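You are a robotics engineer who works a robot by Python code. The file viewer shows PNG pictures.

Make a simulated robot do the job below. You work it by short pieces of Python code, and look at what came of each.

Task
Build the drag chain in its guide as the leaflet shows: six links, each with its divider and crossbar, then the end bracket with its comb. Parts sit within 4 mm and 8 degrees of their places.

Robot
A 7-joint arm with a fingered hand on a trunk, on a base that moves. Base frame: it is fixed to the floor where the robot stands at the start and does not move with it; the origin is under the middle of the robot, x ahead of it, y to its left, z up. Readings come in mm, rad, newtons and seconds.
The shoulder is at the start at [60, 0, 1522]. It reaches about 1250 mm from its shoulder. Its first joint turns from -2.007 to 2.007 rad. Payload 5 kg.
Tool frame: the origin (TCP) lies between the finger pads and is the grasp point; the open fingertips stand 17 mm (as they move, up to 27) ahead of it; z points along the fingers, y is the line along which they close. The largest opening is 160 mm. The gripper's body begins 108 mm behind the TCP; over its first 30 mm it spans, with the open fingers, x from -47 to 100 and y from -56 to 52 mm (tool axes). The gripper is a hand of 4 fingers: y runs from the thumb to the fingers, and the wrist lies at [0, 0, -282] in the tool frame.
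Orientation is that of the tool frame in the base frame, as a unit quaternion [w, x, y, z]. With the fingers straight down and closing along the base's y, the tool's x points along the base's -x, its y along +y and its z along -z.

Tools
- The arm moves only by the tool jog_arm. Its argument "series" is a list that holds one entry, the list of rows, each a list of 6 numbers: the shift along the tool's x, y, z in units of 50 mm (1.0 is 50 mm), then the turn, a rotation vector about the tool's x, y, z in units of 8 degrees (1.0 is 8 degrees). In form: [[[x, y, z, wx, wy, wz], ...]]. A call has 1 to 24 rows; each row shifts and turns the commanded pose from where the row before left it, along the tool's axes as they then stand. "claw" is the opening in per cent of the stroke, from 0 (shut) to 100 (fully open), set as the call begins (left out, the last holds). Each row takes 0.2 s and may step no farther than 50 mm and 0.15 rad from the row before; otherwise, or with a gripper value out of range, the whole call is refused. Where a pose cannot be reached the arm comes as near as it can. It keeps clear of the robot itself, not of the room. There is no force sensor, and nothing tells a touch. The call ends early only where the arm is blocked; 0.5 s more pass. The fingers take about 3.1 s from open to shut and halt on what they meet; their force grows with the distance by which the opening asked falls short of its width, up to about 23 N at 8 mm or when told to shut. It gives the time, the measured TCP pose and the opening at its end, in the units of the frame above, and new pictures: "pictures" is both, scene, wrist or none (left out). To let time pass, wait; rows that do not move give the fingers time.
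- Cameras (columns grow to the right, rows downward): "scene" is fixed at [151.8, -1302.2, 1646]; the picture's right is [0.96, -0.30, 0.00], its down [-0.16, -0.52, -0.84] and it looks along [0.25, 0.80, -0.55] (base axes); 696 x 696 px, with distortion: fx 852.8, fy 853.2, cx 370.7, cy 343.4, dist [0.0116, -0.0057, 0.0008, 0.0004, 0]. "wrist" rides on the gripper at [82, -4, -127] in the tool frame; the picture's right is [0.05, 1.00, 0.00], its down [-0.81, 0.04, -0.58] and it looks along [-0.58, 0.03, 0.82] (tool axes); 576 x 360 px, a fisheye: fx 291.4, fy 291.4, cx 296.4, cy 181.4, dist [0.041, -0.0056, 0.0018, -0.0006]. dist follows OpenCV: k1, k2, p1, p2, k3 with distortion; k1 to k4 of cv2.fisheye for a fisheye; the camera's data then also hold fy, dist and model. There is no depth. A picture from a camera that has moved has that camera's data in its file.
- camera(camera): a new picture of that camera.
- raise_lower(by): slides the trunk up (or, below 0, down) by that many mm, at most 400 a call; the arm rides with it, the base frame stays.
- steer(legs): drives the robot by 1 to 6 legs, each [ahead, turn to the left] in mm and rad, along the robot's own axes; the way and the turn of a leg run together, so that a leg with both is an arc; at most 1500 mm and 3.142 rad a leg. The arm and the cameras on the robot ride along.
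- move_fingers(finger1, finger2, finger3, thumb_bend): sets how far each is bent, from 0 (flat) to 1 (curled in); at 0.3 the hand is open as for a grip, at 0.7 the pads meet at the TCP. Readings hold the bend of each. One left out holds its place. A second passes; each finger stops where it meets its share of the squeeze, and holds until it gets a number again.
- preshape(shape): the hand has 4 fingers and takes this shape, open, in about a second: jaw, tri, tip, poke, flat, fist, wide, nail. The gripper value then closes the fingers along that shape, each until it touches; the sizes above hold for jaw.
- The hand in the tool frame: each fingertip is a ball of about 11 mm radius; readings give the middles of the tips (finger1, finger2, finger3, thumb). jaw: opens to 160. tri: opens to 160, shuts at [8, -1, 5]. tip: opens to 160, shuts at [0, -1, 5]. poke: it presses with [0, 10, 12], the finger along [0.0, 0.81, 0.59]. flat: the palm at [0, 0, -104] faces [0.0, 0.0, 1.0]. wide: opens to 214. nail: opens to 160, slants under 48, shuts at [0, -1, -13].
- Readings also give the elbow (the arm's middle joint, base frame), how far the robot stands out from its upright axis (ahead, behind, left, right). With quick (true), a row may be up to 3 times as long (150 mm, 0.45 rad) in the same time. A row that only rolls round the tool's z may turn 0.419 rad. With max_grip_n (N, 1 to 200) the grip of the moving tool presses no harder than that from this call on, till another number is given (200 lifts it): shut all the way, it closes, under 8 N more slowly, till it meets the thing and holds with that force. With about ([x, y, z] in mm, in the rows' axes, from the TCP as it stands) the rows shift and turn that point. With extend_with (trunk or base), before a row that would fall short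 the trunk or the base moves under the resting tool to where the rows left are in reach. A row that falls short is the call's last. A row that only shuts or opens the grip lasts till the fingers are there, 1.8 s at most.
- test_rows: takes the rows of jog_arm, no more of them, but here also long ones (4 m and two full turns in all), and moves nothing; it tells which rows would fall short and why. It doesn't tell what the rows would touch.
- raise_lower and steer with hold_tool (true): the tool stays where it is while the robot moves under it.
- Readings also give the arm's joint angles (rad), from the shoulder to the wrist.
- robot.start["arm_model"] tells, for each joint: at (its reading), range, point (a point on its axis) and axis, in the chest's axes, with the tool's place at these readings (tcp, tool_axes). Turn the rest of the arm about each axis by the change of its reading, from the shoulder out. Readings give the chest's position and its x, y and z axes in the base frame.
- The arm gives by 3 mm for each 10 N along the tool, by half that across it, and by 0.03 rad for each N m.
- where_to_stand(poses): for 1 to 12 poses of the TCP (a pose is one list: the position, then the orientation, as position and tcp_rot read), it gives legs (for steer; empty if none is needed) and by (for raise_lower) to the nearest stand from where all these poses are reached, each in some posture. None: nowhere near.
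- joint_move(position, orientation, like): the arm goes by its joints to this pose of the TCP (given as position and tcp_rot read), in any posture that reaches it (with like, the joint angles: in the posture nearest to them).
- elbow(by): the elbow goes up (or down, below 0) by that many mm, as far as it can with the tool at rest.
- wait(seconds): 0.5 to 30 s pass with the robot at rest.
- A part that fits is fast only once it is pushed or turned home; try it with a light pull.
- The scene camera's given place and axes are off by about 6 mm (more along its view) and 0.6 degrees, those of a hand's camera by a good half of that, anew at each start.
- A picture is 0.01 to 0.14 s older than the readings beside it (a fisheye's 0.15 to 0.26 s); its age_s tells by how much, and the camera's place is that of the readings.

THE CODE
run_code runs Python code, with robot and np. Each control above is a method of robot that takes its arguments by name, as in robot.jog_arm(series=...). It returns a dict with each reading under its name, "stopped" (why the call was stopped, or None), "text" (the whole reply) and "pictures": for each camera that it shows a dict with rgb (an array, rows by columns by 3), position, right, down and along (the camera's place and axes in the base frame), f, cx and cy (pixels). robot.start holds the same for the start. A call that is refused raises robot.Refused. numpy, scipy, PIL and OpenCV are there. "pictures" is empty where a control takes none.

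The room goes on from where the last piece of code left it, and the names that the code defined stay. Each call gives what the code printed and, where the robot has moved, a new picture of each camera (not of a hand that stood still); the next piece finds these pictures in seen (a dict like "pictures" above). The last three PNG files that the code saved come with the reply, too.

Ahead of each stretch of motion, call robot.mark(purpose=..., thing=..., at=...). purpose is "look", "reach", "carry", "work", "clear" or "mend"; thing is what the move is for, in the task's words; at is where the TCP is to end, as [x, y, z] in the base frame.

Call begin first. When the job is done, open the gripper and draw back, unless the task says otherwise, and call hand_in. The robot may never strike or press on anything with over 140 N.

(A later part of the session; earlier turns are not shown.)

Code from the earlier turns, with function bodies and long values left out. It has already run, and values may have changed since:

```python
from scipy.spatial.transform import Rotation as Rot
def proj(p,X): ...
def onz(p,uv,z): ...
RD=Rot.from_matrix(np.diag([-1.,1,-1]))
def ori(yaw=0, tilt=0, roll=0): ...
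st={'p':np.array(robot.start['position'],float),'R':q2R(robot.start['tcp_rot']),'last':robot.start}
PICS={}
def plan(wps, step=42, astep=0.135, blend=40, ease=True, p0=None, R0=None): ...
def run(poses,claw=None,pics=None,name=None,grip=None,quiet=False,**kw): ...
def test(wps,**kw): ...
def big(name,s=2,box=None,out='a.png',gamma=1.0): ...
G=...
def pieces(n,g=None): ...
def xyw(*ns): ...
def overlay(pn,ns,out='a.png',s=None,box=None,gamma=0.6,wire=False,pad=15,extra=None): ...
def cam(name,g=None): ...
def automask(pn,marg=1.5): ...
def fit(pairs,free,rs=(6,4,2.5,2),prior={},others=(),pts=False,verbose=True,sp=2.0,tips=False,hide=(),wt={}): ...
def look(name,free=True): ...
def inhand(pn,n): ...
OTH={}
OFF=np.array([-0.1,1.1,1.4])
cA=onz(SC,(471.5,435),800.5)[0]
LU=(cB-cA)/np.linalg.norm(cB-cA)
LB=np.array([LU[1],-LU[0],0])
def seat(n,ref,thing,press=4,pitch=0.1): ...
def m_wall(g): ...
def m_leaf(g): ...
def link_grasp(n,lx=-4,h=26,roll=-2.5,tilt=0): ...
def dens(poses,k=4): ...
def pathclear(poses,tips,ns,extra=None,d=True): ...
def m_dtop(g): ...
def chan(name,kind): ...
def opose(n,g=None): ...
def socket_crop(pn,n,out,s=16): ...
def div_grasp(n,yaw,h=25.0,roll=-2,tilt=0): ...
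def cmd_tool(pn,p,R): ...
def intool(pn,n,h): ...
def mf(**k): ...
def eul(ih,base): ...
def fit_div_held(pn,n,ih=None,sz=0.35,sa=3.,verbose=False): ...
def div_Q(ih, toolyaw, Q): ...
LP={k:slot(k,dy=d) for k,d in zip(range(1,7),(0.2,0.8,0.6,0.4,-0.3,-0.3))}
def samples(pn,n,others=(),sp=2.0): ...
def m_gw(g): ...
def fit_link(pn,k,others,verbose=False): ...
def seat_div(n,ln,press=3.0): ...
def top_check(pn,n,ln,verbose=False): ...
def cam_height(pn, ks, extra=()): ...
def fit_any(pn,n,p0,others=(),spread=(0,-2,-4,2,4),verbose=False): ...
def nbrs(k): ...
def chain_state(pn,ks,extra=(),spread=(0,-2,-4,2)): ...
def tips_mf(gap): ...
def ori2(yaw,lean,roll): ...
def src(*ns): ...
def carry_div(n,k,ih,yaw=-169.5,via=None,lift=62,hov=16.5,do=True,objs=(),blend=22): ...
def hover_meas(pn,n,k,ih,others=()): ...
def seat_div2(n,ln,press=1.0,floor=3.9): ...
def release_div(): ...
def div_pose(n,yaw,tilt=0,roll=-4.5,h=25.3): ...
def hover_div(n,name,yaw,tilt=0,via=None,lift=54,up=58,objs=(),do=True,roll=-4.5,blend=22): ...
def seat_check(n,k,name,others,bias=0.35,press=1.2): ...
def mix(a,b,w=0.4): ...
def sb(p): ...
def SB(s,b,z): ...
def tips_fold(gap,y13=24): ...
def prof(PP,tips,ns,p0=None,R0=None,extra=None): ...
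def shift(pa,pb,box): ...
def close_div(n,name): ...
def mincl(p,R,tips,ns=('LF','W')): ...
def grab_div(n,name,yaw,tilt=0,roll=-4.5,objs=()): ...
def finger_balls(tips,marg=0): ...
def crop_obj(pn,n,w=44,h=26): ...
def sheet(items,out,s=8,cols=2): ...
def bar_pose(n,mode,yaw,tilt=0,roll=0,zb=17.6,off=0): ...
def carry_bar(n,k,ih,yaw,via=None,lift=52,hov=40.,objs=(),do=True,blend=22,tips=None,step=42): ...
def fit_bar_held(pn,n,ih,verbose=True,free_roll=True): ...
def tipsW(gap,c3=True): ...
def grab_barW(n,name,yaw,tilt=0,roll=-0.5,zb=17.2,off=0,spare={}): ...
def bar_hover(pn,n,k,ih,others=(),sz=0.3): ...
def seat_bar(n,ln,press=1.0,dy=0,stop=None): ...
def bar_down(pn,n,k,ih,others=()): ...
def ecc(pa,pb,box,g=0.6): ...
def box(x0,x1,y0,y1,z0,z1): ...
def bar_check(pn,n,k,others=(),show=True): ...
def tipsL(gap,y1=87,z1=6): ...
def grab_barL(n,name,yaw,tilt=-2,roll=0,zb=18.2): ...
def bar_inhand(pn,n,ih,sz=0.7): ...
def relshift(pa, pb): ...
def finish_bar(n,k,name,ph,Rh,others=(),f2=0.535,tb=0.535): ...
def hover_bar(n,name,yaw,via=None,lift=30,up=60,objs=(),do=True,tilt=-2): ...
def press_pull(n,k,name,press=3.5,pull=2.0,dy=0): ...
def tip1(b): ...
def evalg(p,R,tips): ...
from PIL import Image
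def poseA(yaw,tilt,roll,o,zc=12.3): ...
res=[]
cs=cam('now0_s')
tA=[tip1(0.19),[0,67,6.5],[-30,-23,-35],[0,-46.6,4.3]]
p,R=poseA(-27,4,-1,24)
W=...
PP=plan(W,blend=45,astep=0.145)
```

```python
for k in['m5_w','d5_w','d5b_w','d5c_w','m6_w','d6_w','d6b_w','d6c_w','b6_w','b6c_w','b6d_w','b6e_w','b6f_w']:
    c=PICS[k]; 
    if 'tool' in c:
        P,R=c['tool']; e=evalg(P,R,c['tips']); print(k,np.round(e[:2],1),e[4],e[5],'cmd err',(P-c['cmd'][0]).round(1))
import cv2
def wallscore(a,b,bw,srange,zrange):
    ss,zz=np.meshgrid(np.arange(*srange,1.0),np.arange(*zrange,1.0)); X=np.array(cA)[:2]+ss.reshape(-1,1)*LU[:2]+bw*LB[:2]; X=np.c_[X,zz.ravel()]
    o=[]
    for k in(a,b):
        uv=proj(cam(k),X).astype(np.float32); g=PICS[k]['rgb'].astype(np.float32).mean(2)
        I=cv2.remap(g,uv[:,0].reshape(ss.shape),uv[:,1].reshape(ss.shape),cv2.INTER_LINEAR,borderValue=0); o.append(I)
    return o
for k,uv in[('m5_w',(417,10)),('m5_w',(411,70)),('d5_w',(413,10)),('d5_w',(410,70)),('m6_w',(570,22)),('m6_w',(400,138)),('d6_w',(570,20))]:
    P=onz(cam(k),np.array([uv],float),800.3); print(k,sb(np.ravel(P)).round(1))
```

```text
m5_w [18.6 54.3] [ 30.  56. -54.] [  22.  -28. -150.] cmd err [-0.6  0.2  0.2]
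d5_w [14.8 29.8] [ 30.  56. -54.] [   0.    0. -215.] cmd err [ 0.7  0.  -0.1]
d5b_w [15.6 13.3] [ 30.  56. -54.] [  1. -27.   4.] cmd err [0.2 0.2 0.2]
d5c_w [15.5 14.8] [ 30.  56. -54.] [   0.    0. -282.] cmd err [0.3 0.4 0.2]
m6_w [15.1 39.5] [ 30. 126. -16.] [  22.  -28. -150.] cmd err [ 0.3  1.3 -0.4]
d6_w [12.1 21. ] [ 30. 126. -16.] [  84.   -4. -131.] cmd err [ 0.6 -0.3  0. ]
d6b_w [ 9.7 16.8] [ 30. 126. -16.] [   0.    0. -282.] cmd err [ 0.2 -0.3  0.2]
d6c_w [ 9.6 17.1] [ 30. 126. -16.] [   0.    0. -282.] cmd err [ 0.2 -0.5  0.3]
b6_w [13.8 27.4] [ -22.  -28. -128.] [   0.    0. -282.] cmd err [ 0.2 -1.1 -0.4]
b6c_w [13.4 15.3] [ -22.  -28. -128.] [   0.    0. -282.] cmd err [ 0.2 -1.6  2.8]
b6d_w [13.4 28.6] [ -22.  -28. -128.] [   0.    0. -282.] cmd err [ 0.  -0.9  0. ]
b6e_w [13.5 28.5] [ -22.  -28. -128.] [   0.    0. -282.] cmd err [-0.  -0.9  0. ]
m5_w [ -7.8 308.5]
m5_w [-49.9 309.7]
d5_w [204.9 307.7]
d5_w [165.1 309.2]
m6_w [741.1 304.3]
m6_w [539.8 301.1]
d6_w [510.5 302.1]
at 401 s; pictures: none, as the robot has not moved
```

```python
from scipy.ndimage import gaussian_filter, binary_erosion
def wallmask(k):
    im=PICS[k]['rgb'].astype(float); g=gaussian_filter(im,(1.5,1.5,0)); 
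    r,gg,b=g[...,0],g[...,1],g[...,2]; m=(r-b>8)&(r-b<36)&(gg>95)
    return binary_erosion(m,iterations=5)
def rect(k,bw,sr,zr):
    ss,zz=np.meshgrid(np.arange(*sr,1.5),np.arange(*zr,1.5)); X=np.array(cA)[:2]+ss.reshape(-1,1)*LU[:2]+bw*LB[:2]; X=np.c_[X,zz.ravel()]
    uv=proj(cam(k),X).astype(np.float32); g=np.log(PICS[k]['rgb'].astype(np.float32).mean(2)+1)
    U=uv[:,0].reshape(ss.shape);V=uv[:,1].reshape(ss.shape)
    I=cv2.remap(g,U,V,cv2.INTER_LINEAR,borderValue=0); M=cv2.remap(WM[k].astype(np.float32),U,V,cv2.INTER_LINEAR,borderValue=0)>0.99
    return I,M
WM={k:wallmask(k) for k in['m5_w','d5_w','d5b_w','m6_w','d6_w','d6b_w','b6_w','b6c_w','b6d_w']}
def ncc(a,b,bw,sr,zr):
    A,Ma=rect(a,bw,sr,zr); B,Mb=rect(b,bw,sr,zr); M=(Ma&Mb).astype(float)
    if M.sum()<200: return 0,0
    def bp(I): 
        f=lambda s: gaussian_filter(I*M,s)/(gaussian_filter(M,s)+1e-6)
        return (f(1.5)-f(6))[M>0]
    x,y=bp(A),bp(B); return np.corrcoef(x,y)[0,1],M.sum()
for a,b in[('d5_w','d5b_w'),('d6_w','d6b_w'),('b6_w','b6c_w'),('m6_w','d6_w'),('d5_w','b6_w'),('d6_w','b6_w'),('m5_w','d5_w'),('d5_w','d6_w')]:
    sc=[ncc(a,b,bw,(-200,800),(790,960)) for bw in range(305,360,4)]
    print(a,b,int(sc[3][1]),np.round([s[0] for s in sc],2))
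print(list(range(305,360,4)))
```

```text
d5_w d5b_w 0 [0 0 0 0 0 0 0 0 0 0 0 0 0 0]
d6_w d6b_w 220 [0.   0.93 0.94 0.95 0.95 0.95 0.95 0.96 0.96 0.96 0.96 0.95 0.96 0.92]
b6_w b6c_w 0 [0 0 0 0 0 0 0 0 0 0 0 0 0 0]
m6_w d6_w 0 [0 0 0 0 0 0 0 0 0 0 0 0 0 0]
d5_w b6_w 0 [0 0 0 0 0 0 0 0 0 0 0 0 0 0]
d6_w b6_w 0 [0 0 0 0 0 0 0 0 0 0 0 0 0 0]
m5_w d5_w 0 [0 0 0 0 0 0 0 0 0 0 0 0 0 0]
d5_w d6_w 0 [0 0 0 0 0 0 0 0 0 0 0 0 0 0]
[305, 309, 313, 317, 321, 325, 329, 333, 337, 341, 345, 349, 353, 357]
at 401 s; pictures: none, as the robot has not moved
```

```python
print(PICS['d6_w']['rgb'][130:135,480:485].reshape(-1,3).mean(0),PICS['b6_w']['rgb'][200:205,30:35].reshape(-1,3).mean(0),PICS['d5_w']['rgb'][40:45,500:505].reshape(-1,3).mean(0),PICS['d5_w']['rgb'][90:95,350:355].reshape(-1,3).mean(0),PICS['d5_w']['rgb'][150:155,450:455].reshape(-1,3).mean(0))
def wallmask(k):
    im=PICS[k]['rgb'].astype(float); g=gaussian_filter(im,(1.5,1.5,0)); 
    r,gg,b=g[...,0],g[...,1],g[...,2]; m=(r/b>1.15)&(r/b<1.45)&(gg>85)
    return binary_erosion(m,iterations=4)
WM={k:wallmask(k) for k in['m5_w','d5_w','d5b_w','m6_w','d6_w','d6b_w','b6_w','b6c_w','b6d_w']}
for a,b in[('d5_w','d5b_w'),('d6_w','d6b_w'),('b6_w','b6c_w'),('m6_w','d6_w'),('d5_w','b6_w'),('d6_w','b6_w'),('m5_w','d5_w'),('d5_w','d6_w')]:
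    sc=[ncc(a,b,bw,(-200,800),(790,960)) for bw in range(305,360,4)]
    print(a,b,int(sc[3][1]),np.round([s[0] for s in sc],2))
ims=[]
for k in['d5_w','d5b_w','d6_w','m6_w','b6_w']:
    I,M=rect(k,320,(-200,800),(780,960)); M=M.astype(float)
    f=lambda s: gaussian_filter(I*M,s)/(gaussian_filter(M,s)+1e-6)
    ims.append(np.clip(128+(f(1)-f(10))*M*3000,0,255)[::-1])
Image.fromarray(np.vstack(ims).astype(np.uint8)).resize((1334,1200)).save('a.png')
```

```text
[119.76 104.96  89.04] [102.28  88.28  73.76] [107.    91.32  77.16] [45.48 38.6  33.84] [41.28 36.48 34.2 ]
d5_w d5b_w 317 [0.66 0.73 0.78 0.84 0.89 0.9  0.91 0.91 0.89 0.87 0.83 0.82 0.77 0.76]
d6_w d6b_w 606 [0.88 0.89 0.9  0.91 0.91 0.92 0.91 0.9  0.89 0.87 0.85 0.83 0.84 0.79]
b6_w b6c_w 1704 [0.73 0.76 0.8  0.82 0.83 0.83 0.79 0.75 0.77 0.75 0.79 0.76 0.77 0.76]
m6_w d6_w 488 [ 0.   -0.01  0.02  0.17  0.4   0.43  0.15 -0.07  0.    0.    0.    0.    0.    0.  ]
d5_w b6_w 0 [0 0 0 0 0 0 0 0 0 0 0 0 0 0]
d6_w b6_w 0 [0 0 0 0 0 0 0 0 0 0 0 0 0 0]
m5_w d5_w 0 [0 0 0 0 0 0 0 0 0 0 0 0 0 0]
d5_w d6_w 0 [0 0 0 0 0 0 0 0 0 0 0 0 0 0]
at 401 s; pictures: a.png
```

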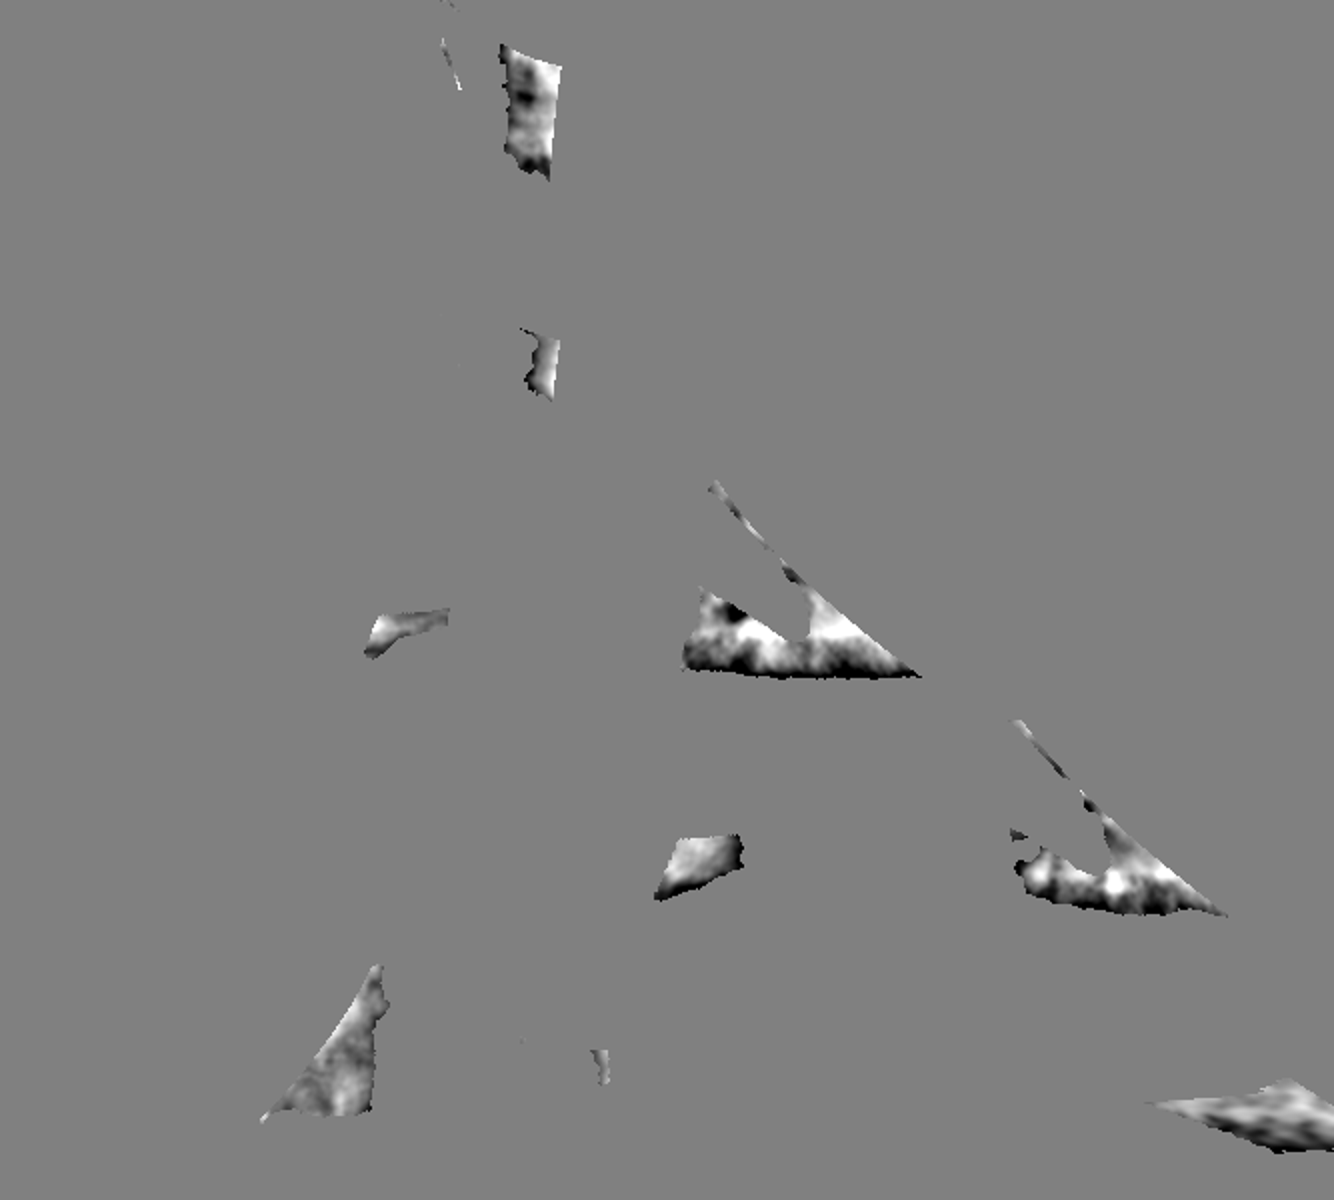

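```python
tA=[tip1(0.19),[0,64,6.5],[-30,-23,-35],[0,-46.6,4.3]]
p,R=poseA(-27.5,3,0,20); print(np.round(evalg(p,R,tA)[:4],1),sb(p).round(),p.round(1))
W=[(st['p']+[0,0,40],st['R']),(np.array([490,-340,892.]),ori(-55,-2)),(SB(-140,-10,888),ori(-32,-2)),(SB(-150,175,880),ori(-27.5,0)),(SB(-85,242,872),ori(-27.5,2)),(p-OFF+[0,0,44],R),(p-OFF+[0,0,26],R)]
PP=plan(W,blend=45,astep=0.145); print(len(PP))
pathclear(PP,tA,['LF','W','C','B5','E1','L6','L5'])
prof(PP[-8:],tA,['LF','W','C','B5']); prof(PP[:3],tA,['L5','L6','E1'])
print(test(PP))
```

```text
[ 4.9 13.9 50.   8.2] [ 10. 249.] [ 865.9 -285.1  818.1]
24
LF 18 (at [ 613. -454.  889.], ball [ 30. 104.  -3.]); W 5 (at [ 866. -286.  843.], ball [ -30.   45. -105.]); C 30 (at [ 768. -463.  882.], ball [ 0. 64.  6.]); B5 19 (at [ 866. -286.  843.], ball [ 0. 64.  6.]); E1 33 (at [ 395. -134.  889.], ball [  0. -47.   4.]); L6 20 (at [359. -56. 854.], ball [  0. -47.   4.]); L5 6 (at [359. -56. 854.], ball [  0. -47.   4.])
[-146.  110.] 883 [-29.   1.   0.] LF 67 | W 132 | C 31 | B5 115
[-147.  150.] 881 [-28.   0.   0.] LF 81 | W 94 | C 39 | B5 92
[-134.  188.] 878 [-28.  -1.   0.] LF 61 | W 59 | C 56 | B5 70
[-108.  218.] 875 [-28.  -1.   0.] LF 38 | W 32 | C 41 | B5 56
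[-73. 238.] 871 [-27.  -2.   0.] LF 23[84, -4, -131] | W 14[-30, 45, -105] | C 44 | B5 51
[-34. 246.] 866 [-28.  -3.   0.] LF 26[84, -4, -131] | W 7[-30, 45, -105] | C 53 | B5 40
[  5. 249.] 860 [-28.  -3.   0.] LF 24[84, -4, -131] | W 5[-30, 45, -105] | C 64 | B5 34
[  9. 249.] 843 [-28.  -3.   0.] LF 19[84, -4, -131] | W 5[-30, 45, -105] | C 60 | B5 19[0, 64, 6]
[ 329. -207.] 870 [-80.   2.   2.] L5 19[0, -47, 4] | L6 29[0, -47, 4] | E1 72
[ 303. -201.] 888 [-78.   2.   1.] L5 34 | L6 35 | E1 64
[ 264. -191.] 889 [-74.   2.   1.] L5 43 | L6 33 | E1 37
every row is in reach
fingertips at the last pose, as now bent (base frame): [[870.0, -214.0, 836.0], [887.0, -247.0, 838.0], [880.0, -320.0, 881.0], [844.0, -328.0, 841.0]]
None
at 401 s; pictures: scene, wrist
```

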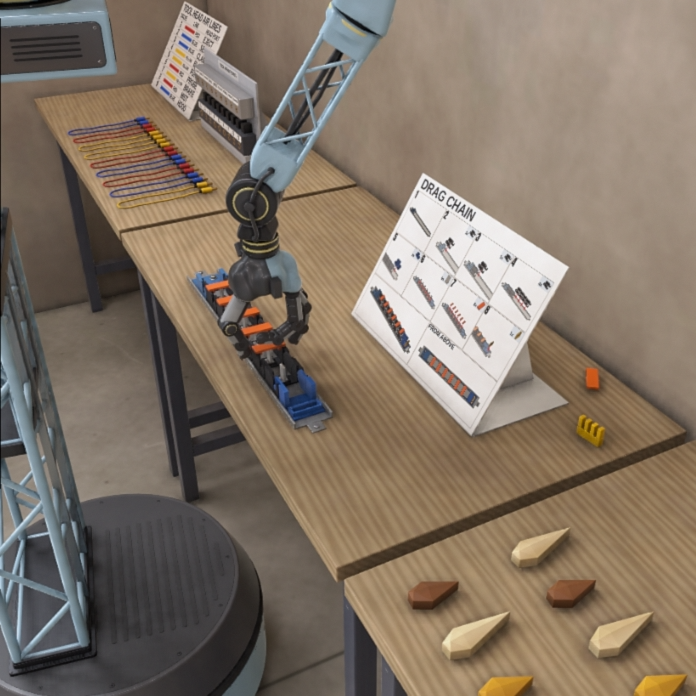

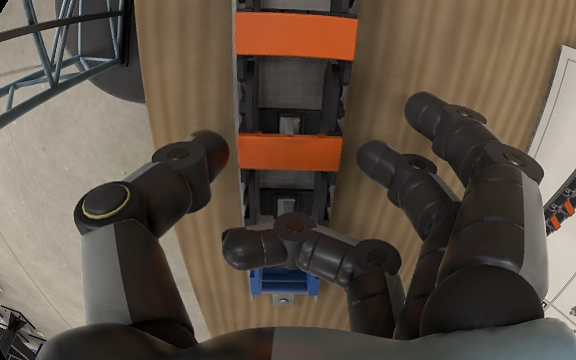

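```python
p,R=poseA(-27.5,3,0,22)
W=[(st['p']+[0,0,40],st['R']),(np.array([490,-340,892.]),ori(-55,-2)),(SB(-140,-10,888),ori(-32,-2)),(SB(-150,175,880),ori(-27.5,0)),(SB(-85,241,872),ori(-27.5,2)),(p-OFF+[0,0,44],R),(p-OFF+[0,0,26],R)]
PP=plan(W,blend=45,astep=0.145); print(len(PP))
robot.mark(purpose='reach',thing='crossbar',at=p.tolist())
mf(finger1=0.19,finger2=0.425)
run(PP); look('b5'); pn='b5_w'; n='B5'
OTH[(pn,n)]=(); print(G['B5.x'],G['B5.y'],G['B5.yaw']); fit([(pn,n)],xyw(n),rs=(5,4,3,2),sp=1.0); overlay(pn,[n],'a.png',s=7,pad=20)
print(PICS[pn]['tool'][0]-st['p'])
```

```text
24
bend [0.32, 0.42, 0.92, 0.53] tips [[29.9, 87.6, 4.9], [0.0, 67.1, 5.7], [-30.0, -22.3, -35.4], [0.1, -46.6, 4.3]] t 402.1
t 407.4 pos [ 864.3 -289.1  844.9] err [-0.75 -1.17  2.19] rot err(deg, base) [-0.38  0.26 -0.31] gap 140.0 stopped None
875.3598161401976 -267.4469655292808 -27.95171956689027
n 235 med 0.25 B5.x=874.55(0.04) B5.y=-266.14(0.05) B5.yaw=-27.71(0.14)
[-0.12 -0.85  1.51]
at 408 s; pictures: scene, wrist, a.png
```

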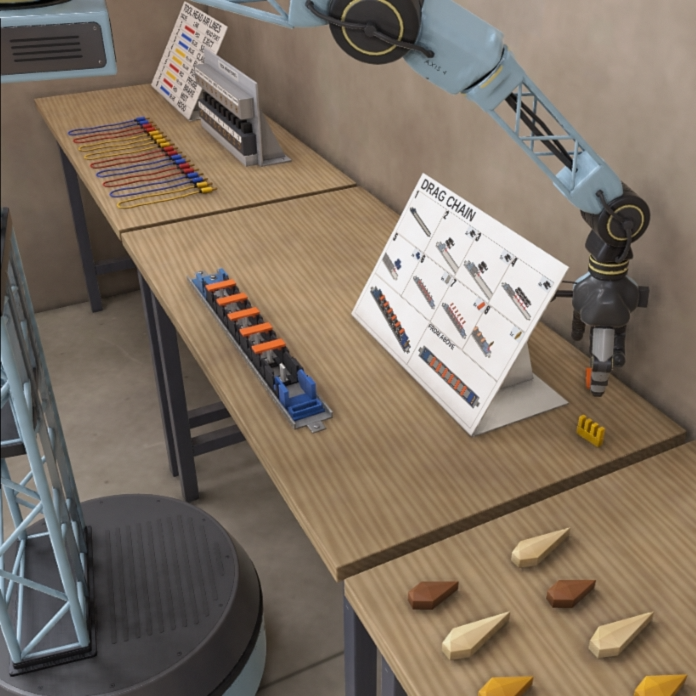

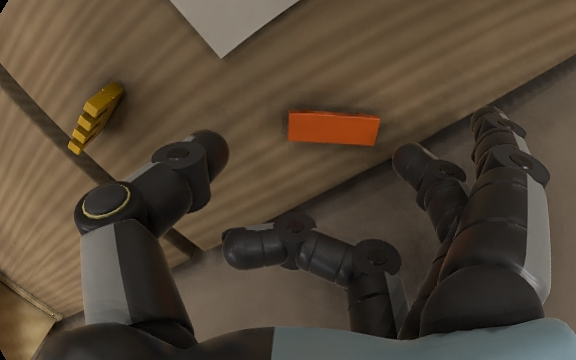

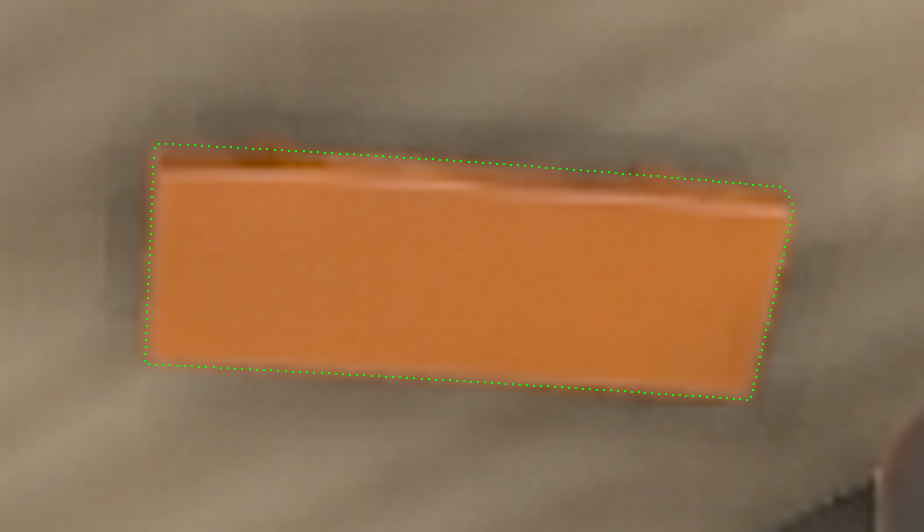

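```python
n='B5'; p,R=poseA(G['B5.yaw'],3,0,21.7,zc=12.3)
pc,Rc=cmd_tool('b5_w',p,R); e0=np.array(st['last']['position'])-st['p']
print(np.round(evalg(p,R,st['last']['fingertips'])[:4],1),st['last']['fingertips'],pc-st['p'])
robot.mark(purpose='reach',thing='crossbar',at=pc.tolist())
run([(pc+[0,0,15],Rc),(pc+[0,0,5],Rc),(pc,Rc)])
mf(finger2=0.4725,thumb_bend=0.682); look('b5c',free=False); pn='b5c_w'; automask(pn,0.3); OTH[(pn,n)]=()
print('err z free %.1f now %.1f'%(e0[2],st['last']['position'][2]-st['p'][2]),st['last']['bend'],st['last']['fingertips'])
fit([(pn,n)],xyw(n),rs=(4,3,2),sp=1.0); ih=inhand(pn,n); print(ih[0],(RD.inv()*ih[1]).as_euler('ZYX',degrees=True))
overlay(pn,[n],'a.png',s=7,pad=35)
```

```text
[ 6.5 12.5 48.7  4.9] [[29.9, 104.4, 0.3], [0.3, 66.3, 6.3], [-30.0, -22.3, -35.4], [0.1, -46.6, 4.3]] [ -0.72   3.57 -26.11]
t 408.9 pos [ 863.9 -286.6  818.8] err [-0.43 -2.24  2.2 ] rot err(deg, base) [-0.12  0.16 -0.24] gap 140.0 stopped None
bend [0.19, 0.47, 0.92, 0.6] tips [[29.9, 104.4, 0.3], [0.7, 57.9, 6.9], [-30.0, -22.3, -35.4], [0.3, -35.6, 4.1]] t 409.7
err z free 2.3 now 3.8 [0.19, 0.47, 0.92, 0.6] [[29.9, 104.4, 0.3], [0.7, 57.9, 6.9], [-30.0, -22.3, -35.4], [0.3, -35.6, 4.1]]
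n 161 med 0.11 B5.x=878.43(0.16) B5.y=-263.14(0.29) B5.yaw=-28.50(0.15)
[-0.14 27.17 20.02] [-0.73  2.93  0.05]
at 410 s; pictures: scene, wrist, a.png
```

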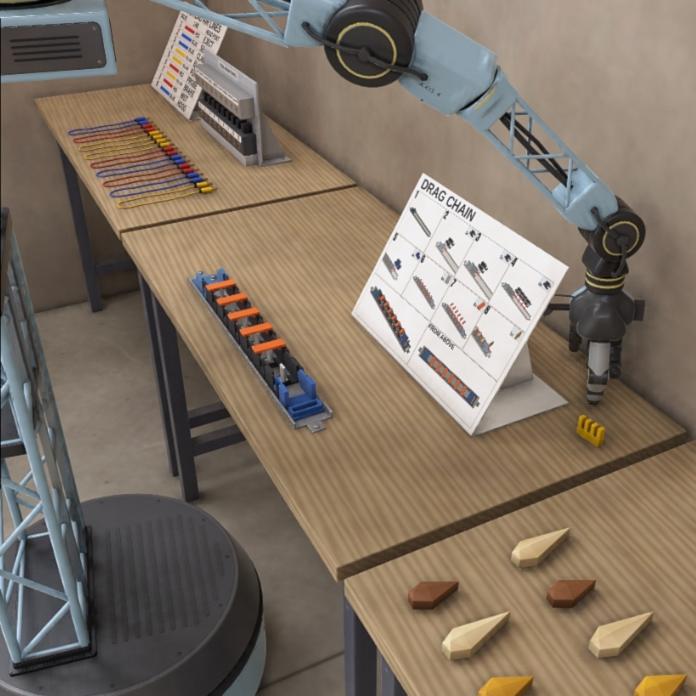

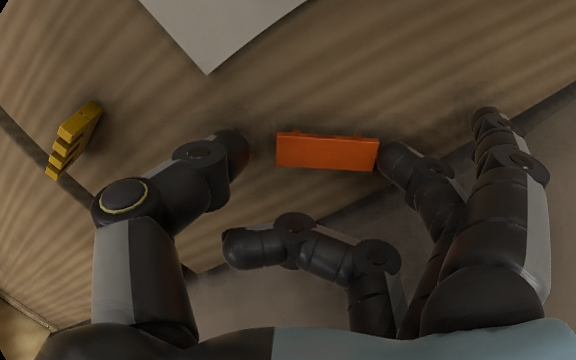

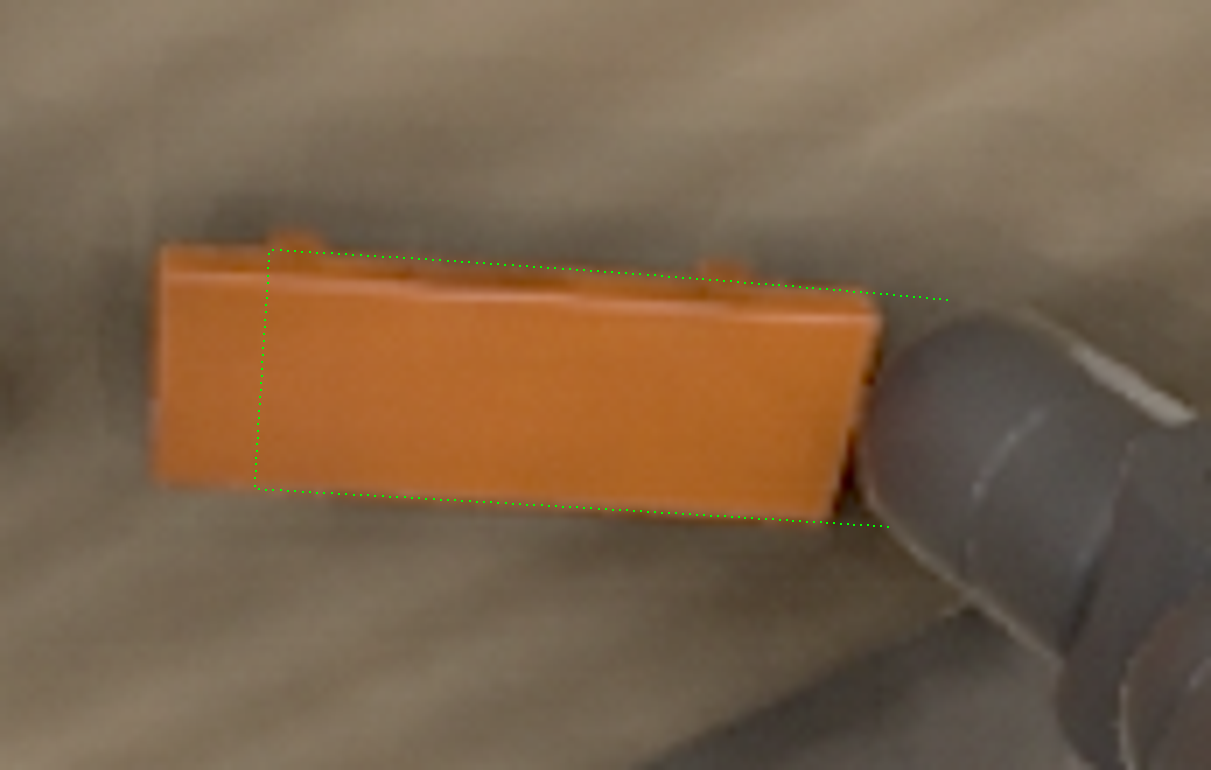

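```python
def toolerr(k):
    c=PICS[k]; q=c['q']; Rm=Rot.from_quat([q[1],q[2],q[3],q[0]]); pcmd,Rcmd=c['cmd']
    return (c['tcp']-pcmd).round(1),np.degrees((Rcmd.inv()*Rm).as_rotvec()).round(2),(c['tool'][0]-pcmd).round(1),np.degrees((Rcmd.inv()*c['tool'][1]).as_rotvec()).round(2)
for k in['b5_w','b5c_w','b6_w','b6c_w','b2_w','b2c_w','b3_w','b3c_w','b4_w','b4c_w','b1_w','b1c_w']:
    print(k,*toolerr(k),PICS[k]['read']['bend'],round(PICS[k]['tool'][0][2]-800.3,1),round(PICS[k]['cmd'][0][2]-800.3,1))
G['B5.x'],G['B5.y'],G['B5.yaw']=874.55,-266.14,-27.71
big('b5c_w',6,(170,100,430,210),'a.png',0.6)
```

```text
b5_w [-0.7 -1.   2.3] [0.46 0.06 0.14] [-0.1 -0.9  1.5] [0.32 0.01 0.14] [0.19, 0.42, 0.92, 0.53] 43.9 42.4
b5c_w [ 0.3 -1.3  3.8] [0.44 0.15 0.2 ] [ 0.4 -2.2  3.8] [0.41 0.07 0.2 ] [0.19, 0.47, 0.92, 0.6] 20.1 16.3
b6_w [ 0.4 -1.2 -0.7] [0.   0.27 0.22] [ 0.2 -1.1 -0.4] [-0.02  0.18  0.11] [0.0, 0.63, 0.92, 0.62] 42.5 42.9
b6c_w [ 0.5 -1.5  2.9] [0.19 0.52 0.09] [ 0.2 -1.6  2.8] [0.12 0.46 0.17] [0.0, 0.67, 0.92, 0.67] 20.4 17.6
b2_w [-0.5  0.6  2.2] [ 0.23 -0.3  -0.02] [-0.3 -0.1  1. ] [ 0.18 -0.26  0.07] [0.42, 0.53, 0.92, 0.53] 46.2 45.2
b2c_w [-0.8 -0.1  2.7] [ 0.17 -0.15  0.07] [-0.7  0.2  2.4] [ 0.18 -0.16  0.06] [0.42, 0.58, 0.92, 0.56] 19.6 17.3
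b3_w [-0.   1.1  2.5] [-0.07  0.03  0.09] [-0.2  0.7  1.9] [-0.02  0.09  0.12] [0.42, 0.53, 0.92, 0.53] 44.7 42.8
b3c_w [-2.2  0.1  2.1] [ 0.28 -0.35  0.05] [-2.1 -0.6  2.3] [ 0.23 -0.34  0.06] [0.42, 0.57, 0.92, 0.58] 18.0 15.7
b4_w [-1.1  0.4  2. ] [0.36 0.04 0.04] [-0.6 -0.2  1.3] [0.27 0.06 0.07] [0.42, 0.53, 0.92, 0.53] 44.2 42.8
b4c_w [-0.2  0.6  4.2] [ 0.4   0.12 -0.02] [-0.   0.1  3.9] [ 0.37  0.04 -0.03] [0.42, 0.58, 0.92, 0.58] 20.2 16.4
b1_w [-0.1  0.3  0.2] [0.15 0.21 0.06] [0.1 0.3 0.5] [0.08 0.14 0.11] [0.01, 0.53, 0.01, 0.54] 44.8 44.2
b1c_w [0.2 0.7 1.7] [0.34 0.33 0.1 ] [0.5 0.6 1.4] [0.26 0.3  0.08] [0.17, 0.58, 0.16, 0.57] 18.7 17.3
at 410 s; pictures: a.png
```

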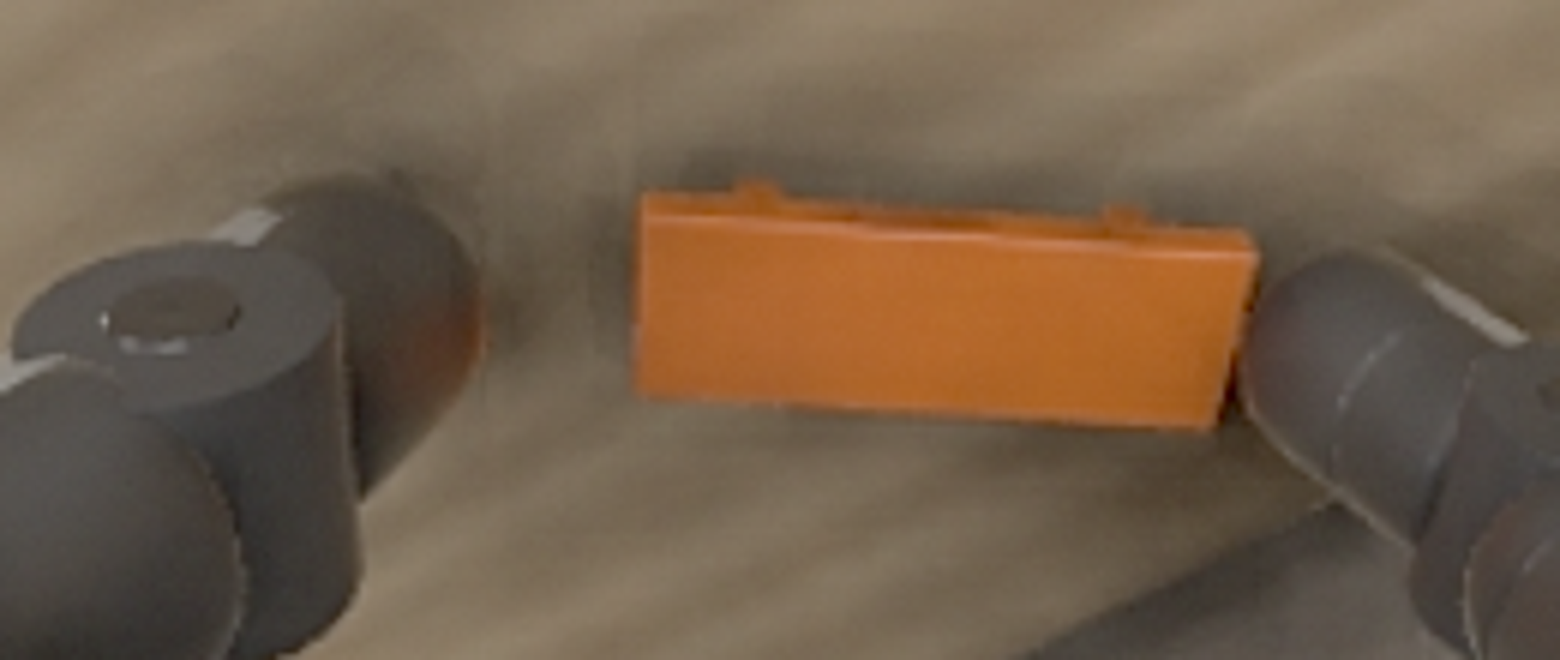

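```python
n='B5'; pn='b5c_w'
c=opose('B5'); q=c[0]+c[1].apply([0,-1.5,0]); G['B5.x'],G['B5.y']=q[0],q[1]
g0=dict(G); fit([(pn,n)],xyw(n)+[n+'.z'],rs=(8,5,3,2),sp=1.0); print(inhand(pn,n)[0]); G['B5.z']=g0['B5.z']
run([(st['p']+[0,0,2.0],st['R'])]); r=robot.wait(seconds=0.6); st['last']=r; print(r['bend'],r['fingertips'],np.array(r['position'])-st['p'])
```

```text
n 250 med 0.13 B5.x=874.27(0.12) B5.y=-270.37(0.06) B5.yaw=-28.45(0.11) B5.z=0.34(0.19)
[ 0.15 18.84 19.68]
t 410.9 pos [ 863.6 -285.4  820.1] err [-0.73 -1.04  1.5 ] rot err(deg, base) [-0.12  0.16 -0.21] gap 126.6 stopped None
[0.19, 0.47, 0.92, 0.63] [[29.9, 104.4, 0.3], [0.7, 57.9, 6.9], [-30.0, -22.3, -35.4], [-0.1, -28.7, 5.3]] [-0.83 -1.14  1.7 ]
at 411 s; pictures: scene, wrist
```

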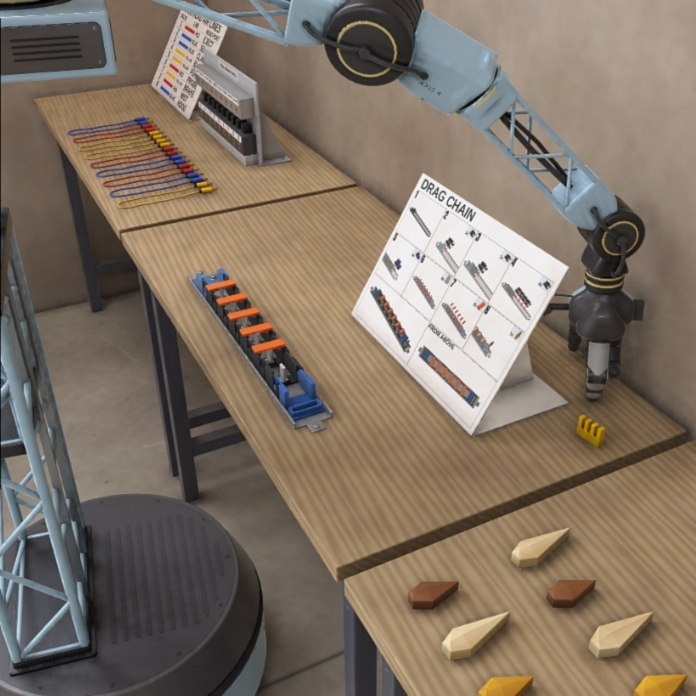

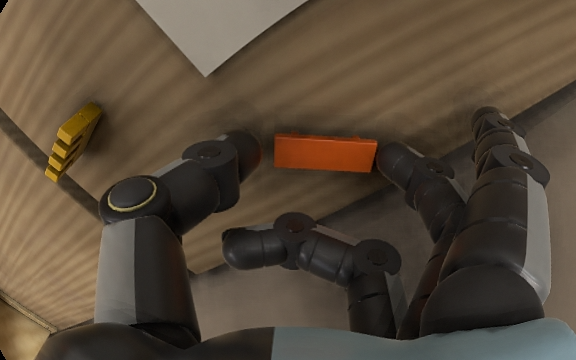

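```python
look('b5d',free=False); print(st['last']['bend'],st['last']['fingertips'],toolerr('b5d_w'))
pn='b5d_w'; automask(pn,0.3); OTH[(pn,n)]=(); g0=dict(G); fit([(pn,n)],xyw(n)+[n+'.z'],rs=(5,3,2),sp=1.0); print(inhand(pn,n)[0]); G['B5.z']=g0['B5.z']
sheet([('b5c_w',(170,110,430,200)),('b5d_w',(170,110,430,200))],'a.png',s=5,cols=1)
big('b5d_s',8,(560,330,640,420),'b.png',0.7)
```

```text
[0.19, 0.47, 0.92, 0.63] [[29.9, 104.4, 0.3], [0.7, 57.9, 6.9], [-30.0, -22.3, -35.4], [-0.1, -28.7, 5.3]] (array([-0.8, -1.1,  1.7]), array([0.19, 0.09, 0.2 ]), array([-1. , -1.3,  1.6]), array([0.19, 0.07, 0.19]))
n 261 med 0.15 B5.x=873.38(0.12) B5.y=-270.57(0.06) B5.yaw=-28.44(0.11) B5.z=-0.13(0.19)
[-0.86 18.04 20.08]
at 412 s; pictures: scene, wrist, a.png, b.png
```

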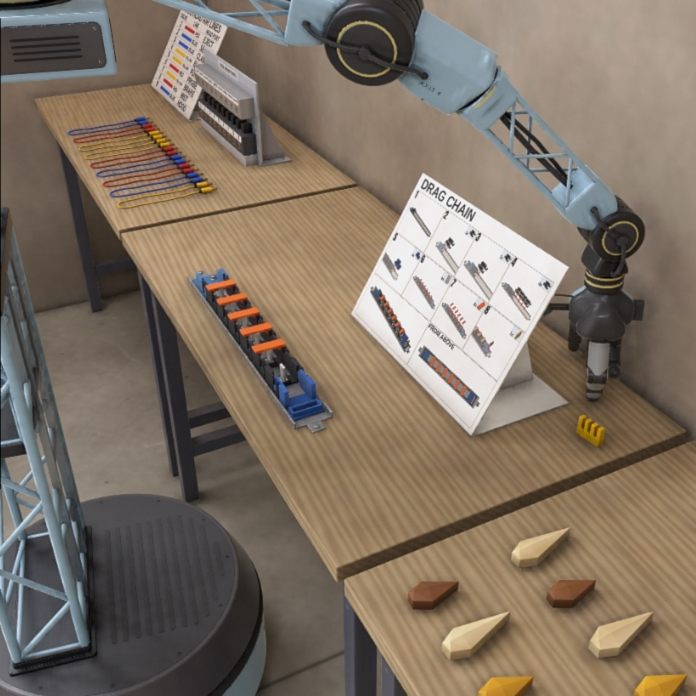

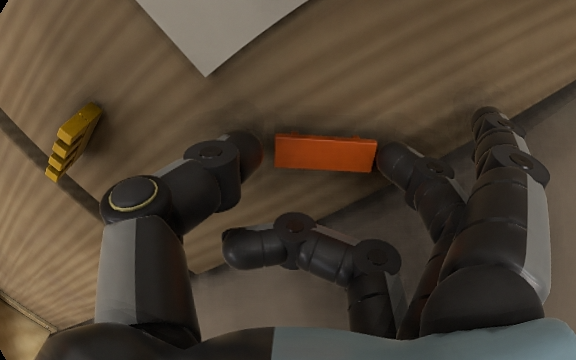

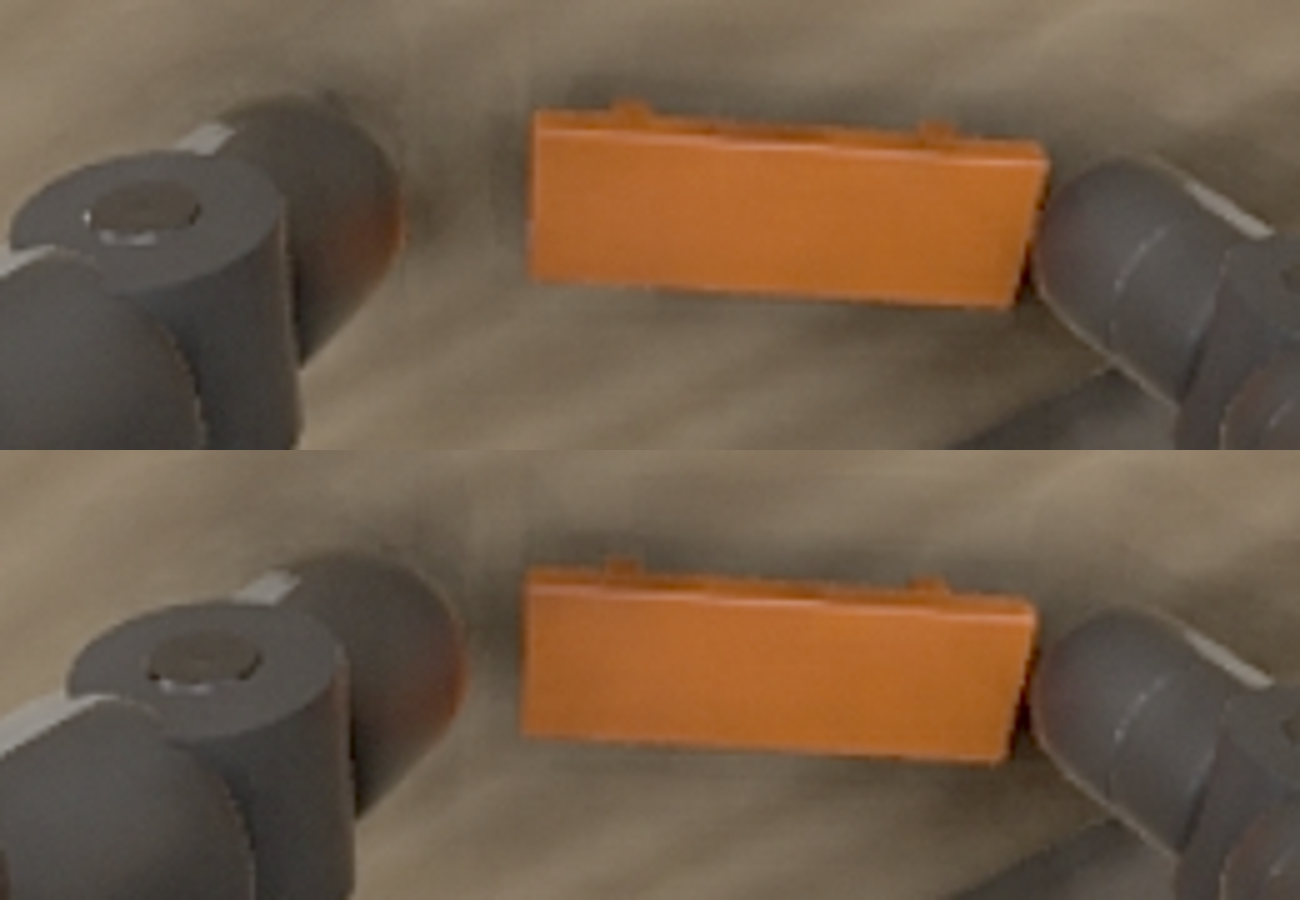

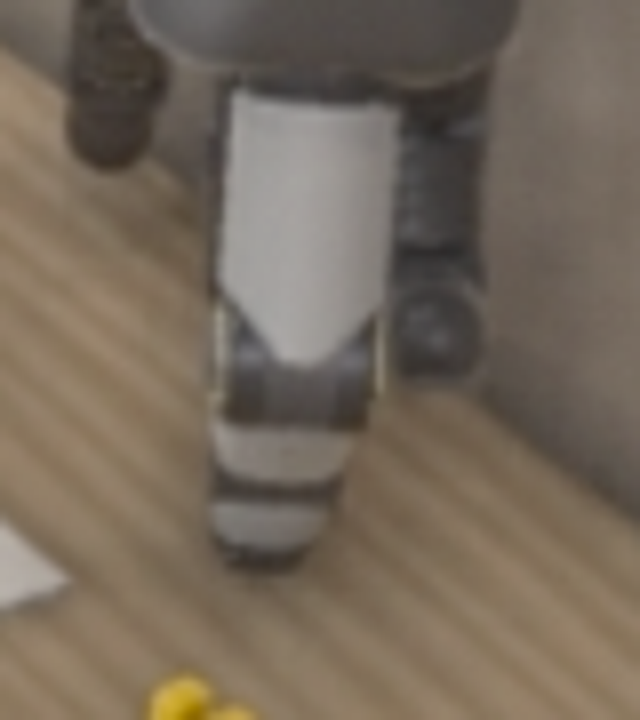

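```python
mf(finger2=0.527,thumb_bend=0.63); look('b5e',free=False); print(st['last']['bend'],st['last']['fingertips'],toolerr('b5e_w'))
pn='b5e_w'; automask(pn,0.3); OTH[(pn,n)]=()
c=opose('B5'); q=c[0]+c[1].apply([0,-7,0]); G['B5.x'],G['B5.y']=q[0],q[1]
g0=dict(G); fit([(pn,n)],xyw(n),rs=(6,4,3,2),sp=1.0); ih=inhand(pn,n); print(ih[0],(RD.inv()*ih[1]).as_euler('ZYX',degrees=True)); overlay(pn,[n],'a.png',s=7,pad=35)
```

```text
bend [0.19, 0.53, 0.92, 0.63] tips [[29.9, 104.4, 0.3], [0.0, 44.0, 5.8], [-30.0, -22.3, -35.4], [0.1, -29.9, 5.3]] t 413.2
[0.19, 0.53, 0.92, 0.63] [[29.9, 104.4, 0.3], [0.0, 44.0, 5.8], [-30.0, -22.3, -35.4], [-0.8, -30.2, 5.7]] (array([-0.7, -2. ,  1.8]), array([0.19, 0.09, 0.2 ]), array([-0.9, -1.9,  1.8]), array([0.16, 0.06, 0.2 ]))
n 200 med 0.12 B5.x=869.52(0.06) B5.y=-279.81(0.10) B5.yaw=-29.63(0.11)
[-1.33  8.45 20.18] [-1.88  2.94 -0.26]
at 414 s; pictures: scene, wrist, a.png
```

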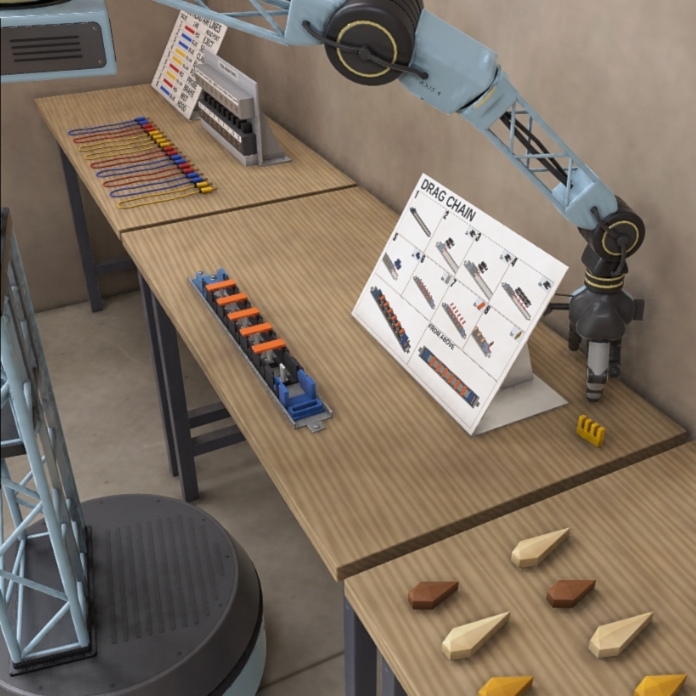

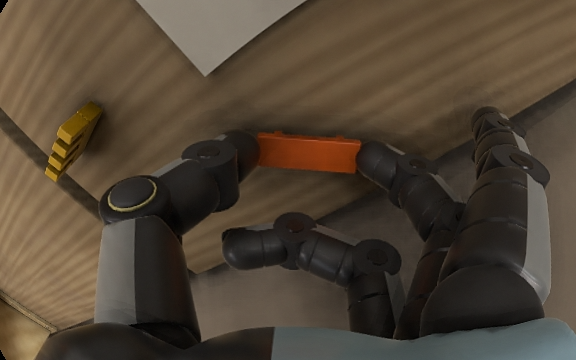

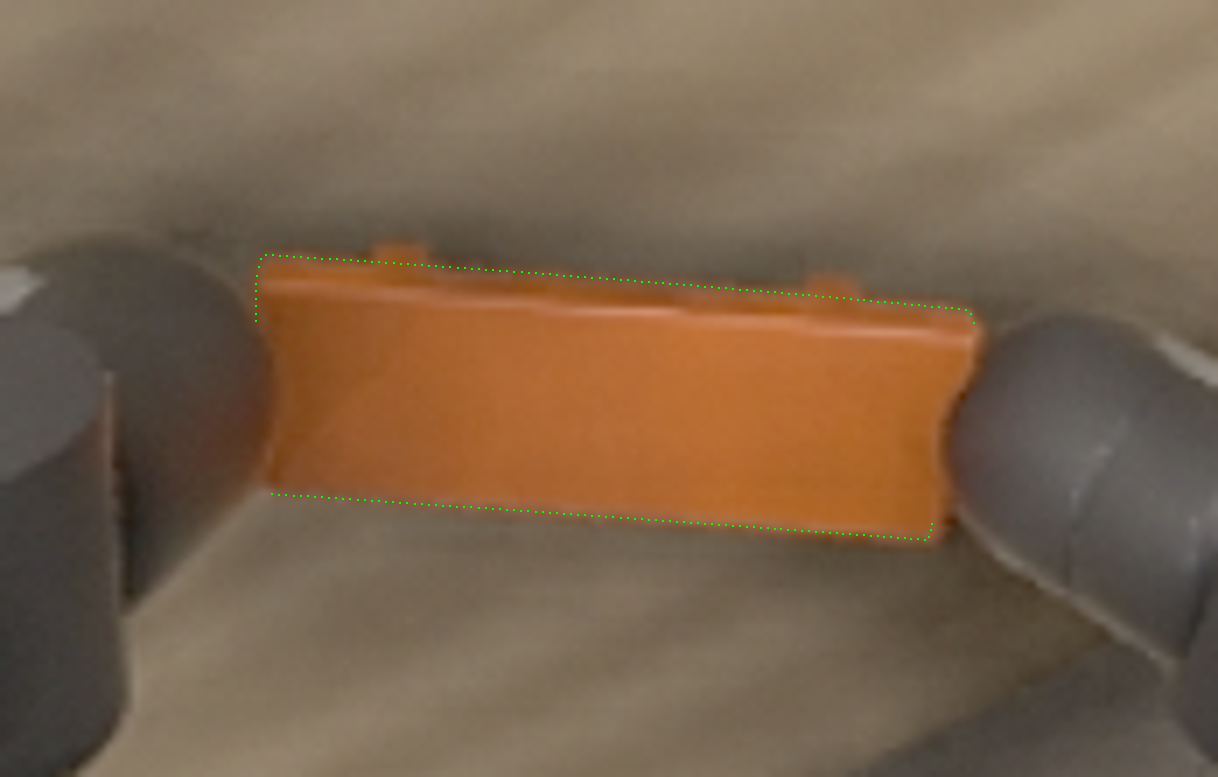

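```python
robot.mark(purpose='carry',thing='crossbar',at=(LP[6]+[0,0,47]).tolist())
p0=st['p'].copy(); run([(p0+[0,0,4],st['R']),(p0+[0,0,12],st['R']),(p0+[0,0,22],st['R'])]); look('b5f'); print(st['last']['fingertips'])
ih2=bar_inhand('b5f_w','B5',ih); overlay('b5f_w',['B5'],'a.png',s=7,pad=35)
```

```text
t 414.7 pos [ 864.5 -285.   842.6] err [ 0.17 -0.64  2.  ] rot err(deg, base) [-0.14  0.05 -0.24] gap 123.3 stopped None
[[29.9, 104.4, 0.3], [0.0, 44.0, 5.8], [-30.0, -22.3, -35.4], [-0.8, -30.2, 5.7]]
n 258 med 0.13 B5.x=870.72(0.28) B5.y=-278.11(0.16) B5.z=21.14(0.39) B5.yaw=-28.38(0.50) B5.pitch=0.83(0.49) B5.roll=2.79(0.77)
[-1.08  8.85 20.45] [-0.69  3.71  2.5 ]
at 415 s; pictures: scene, wrist, a.png
```

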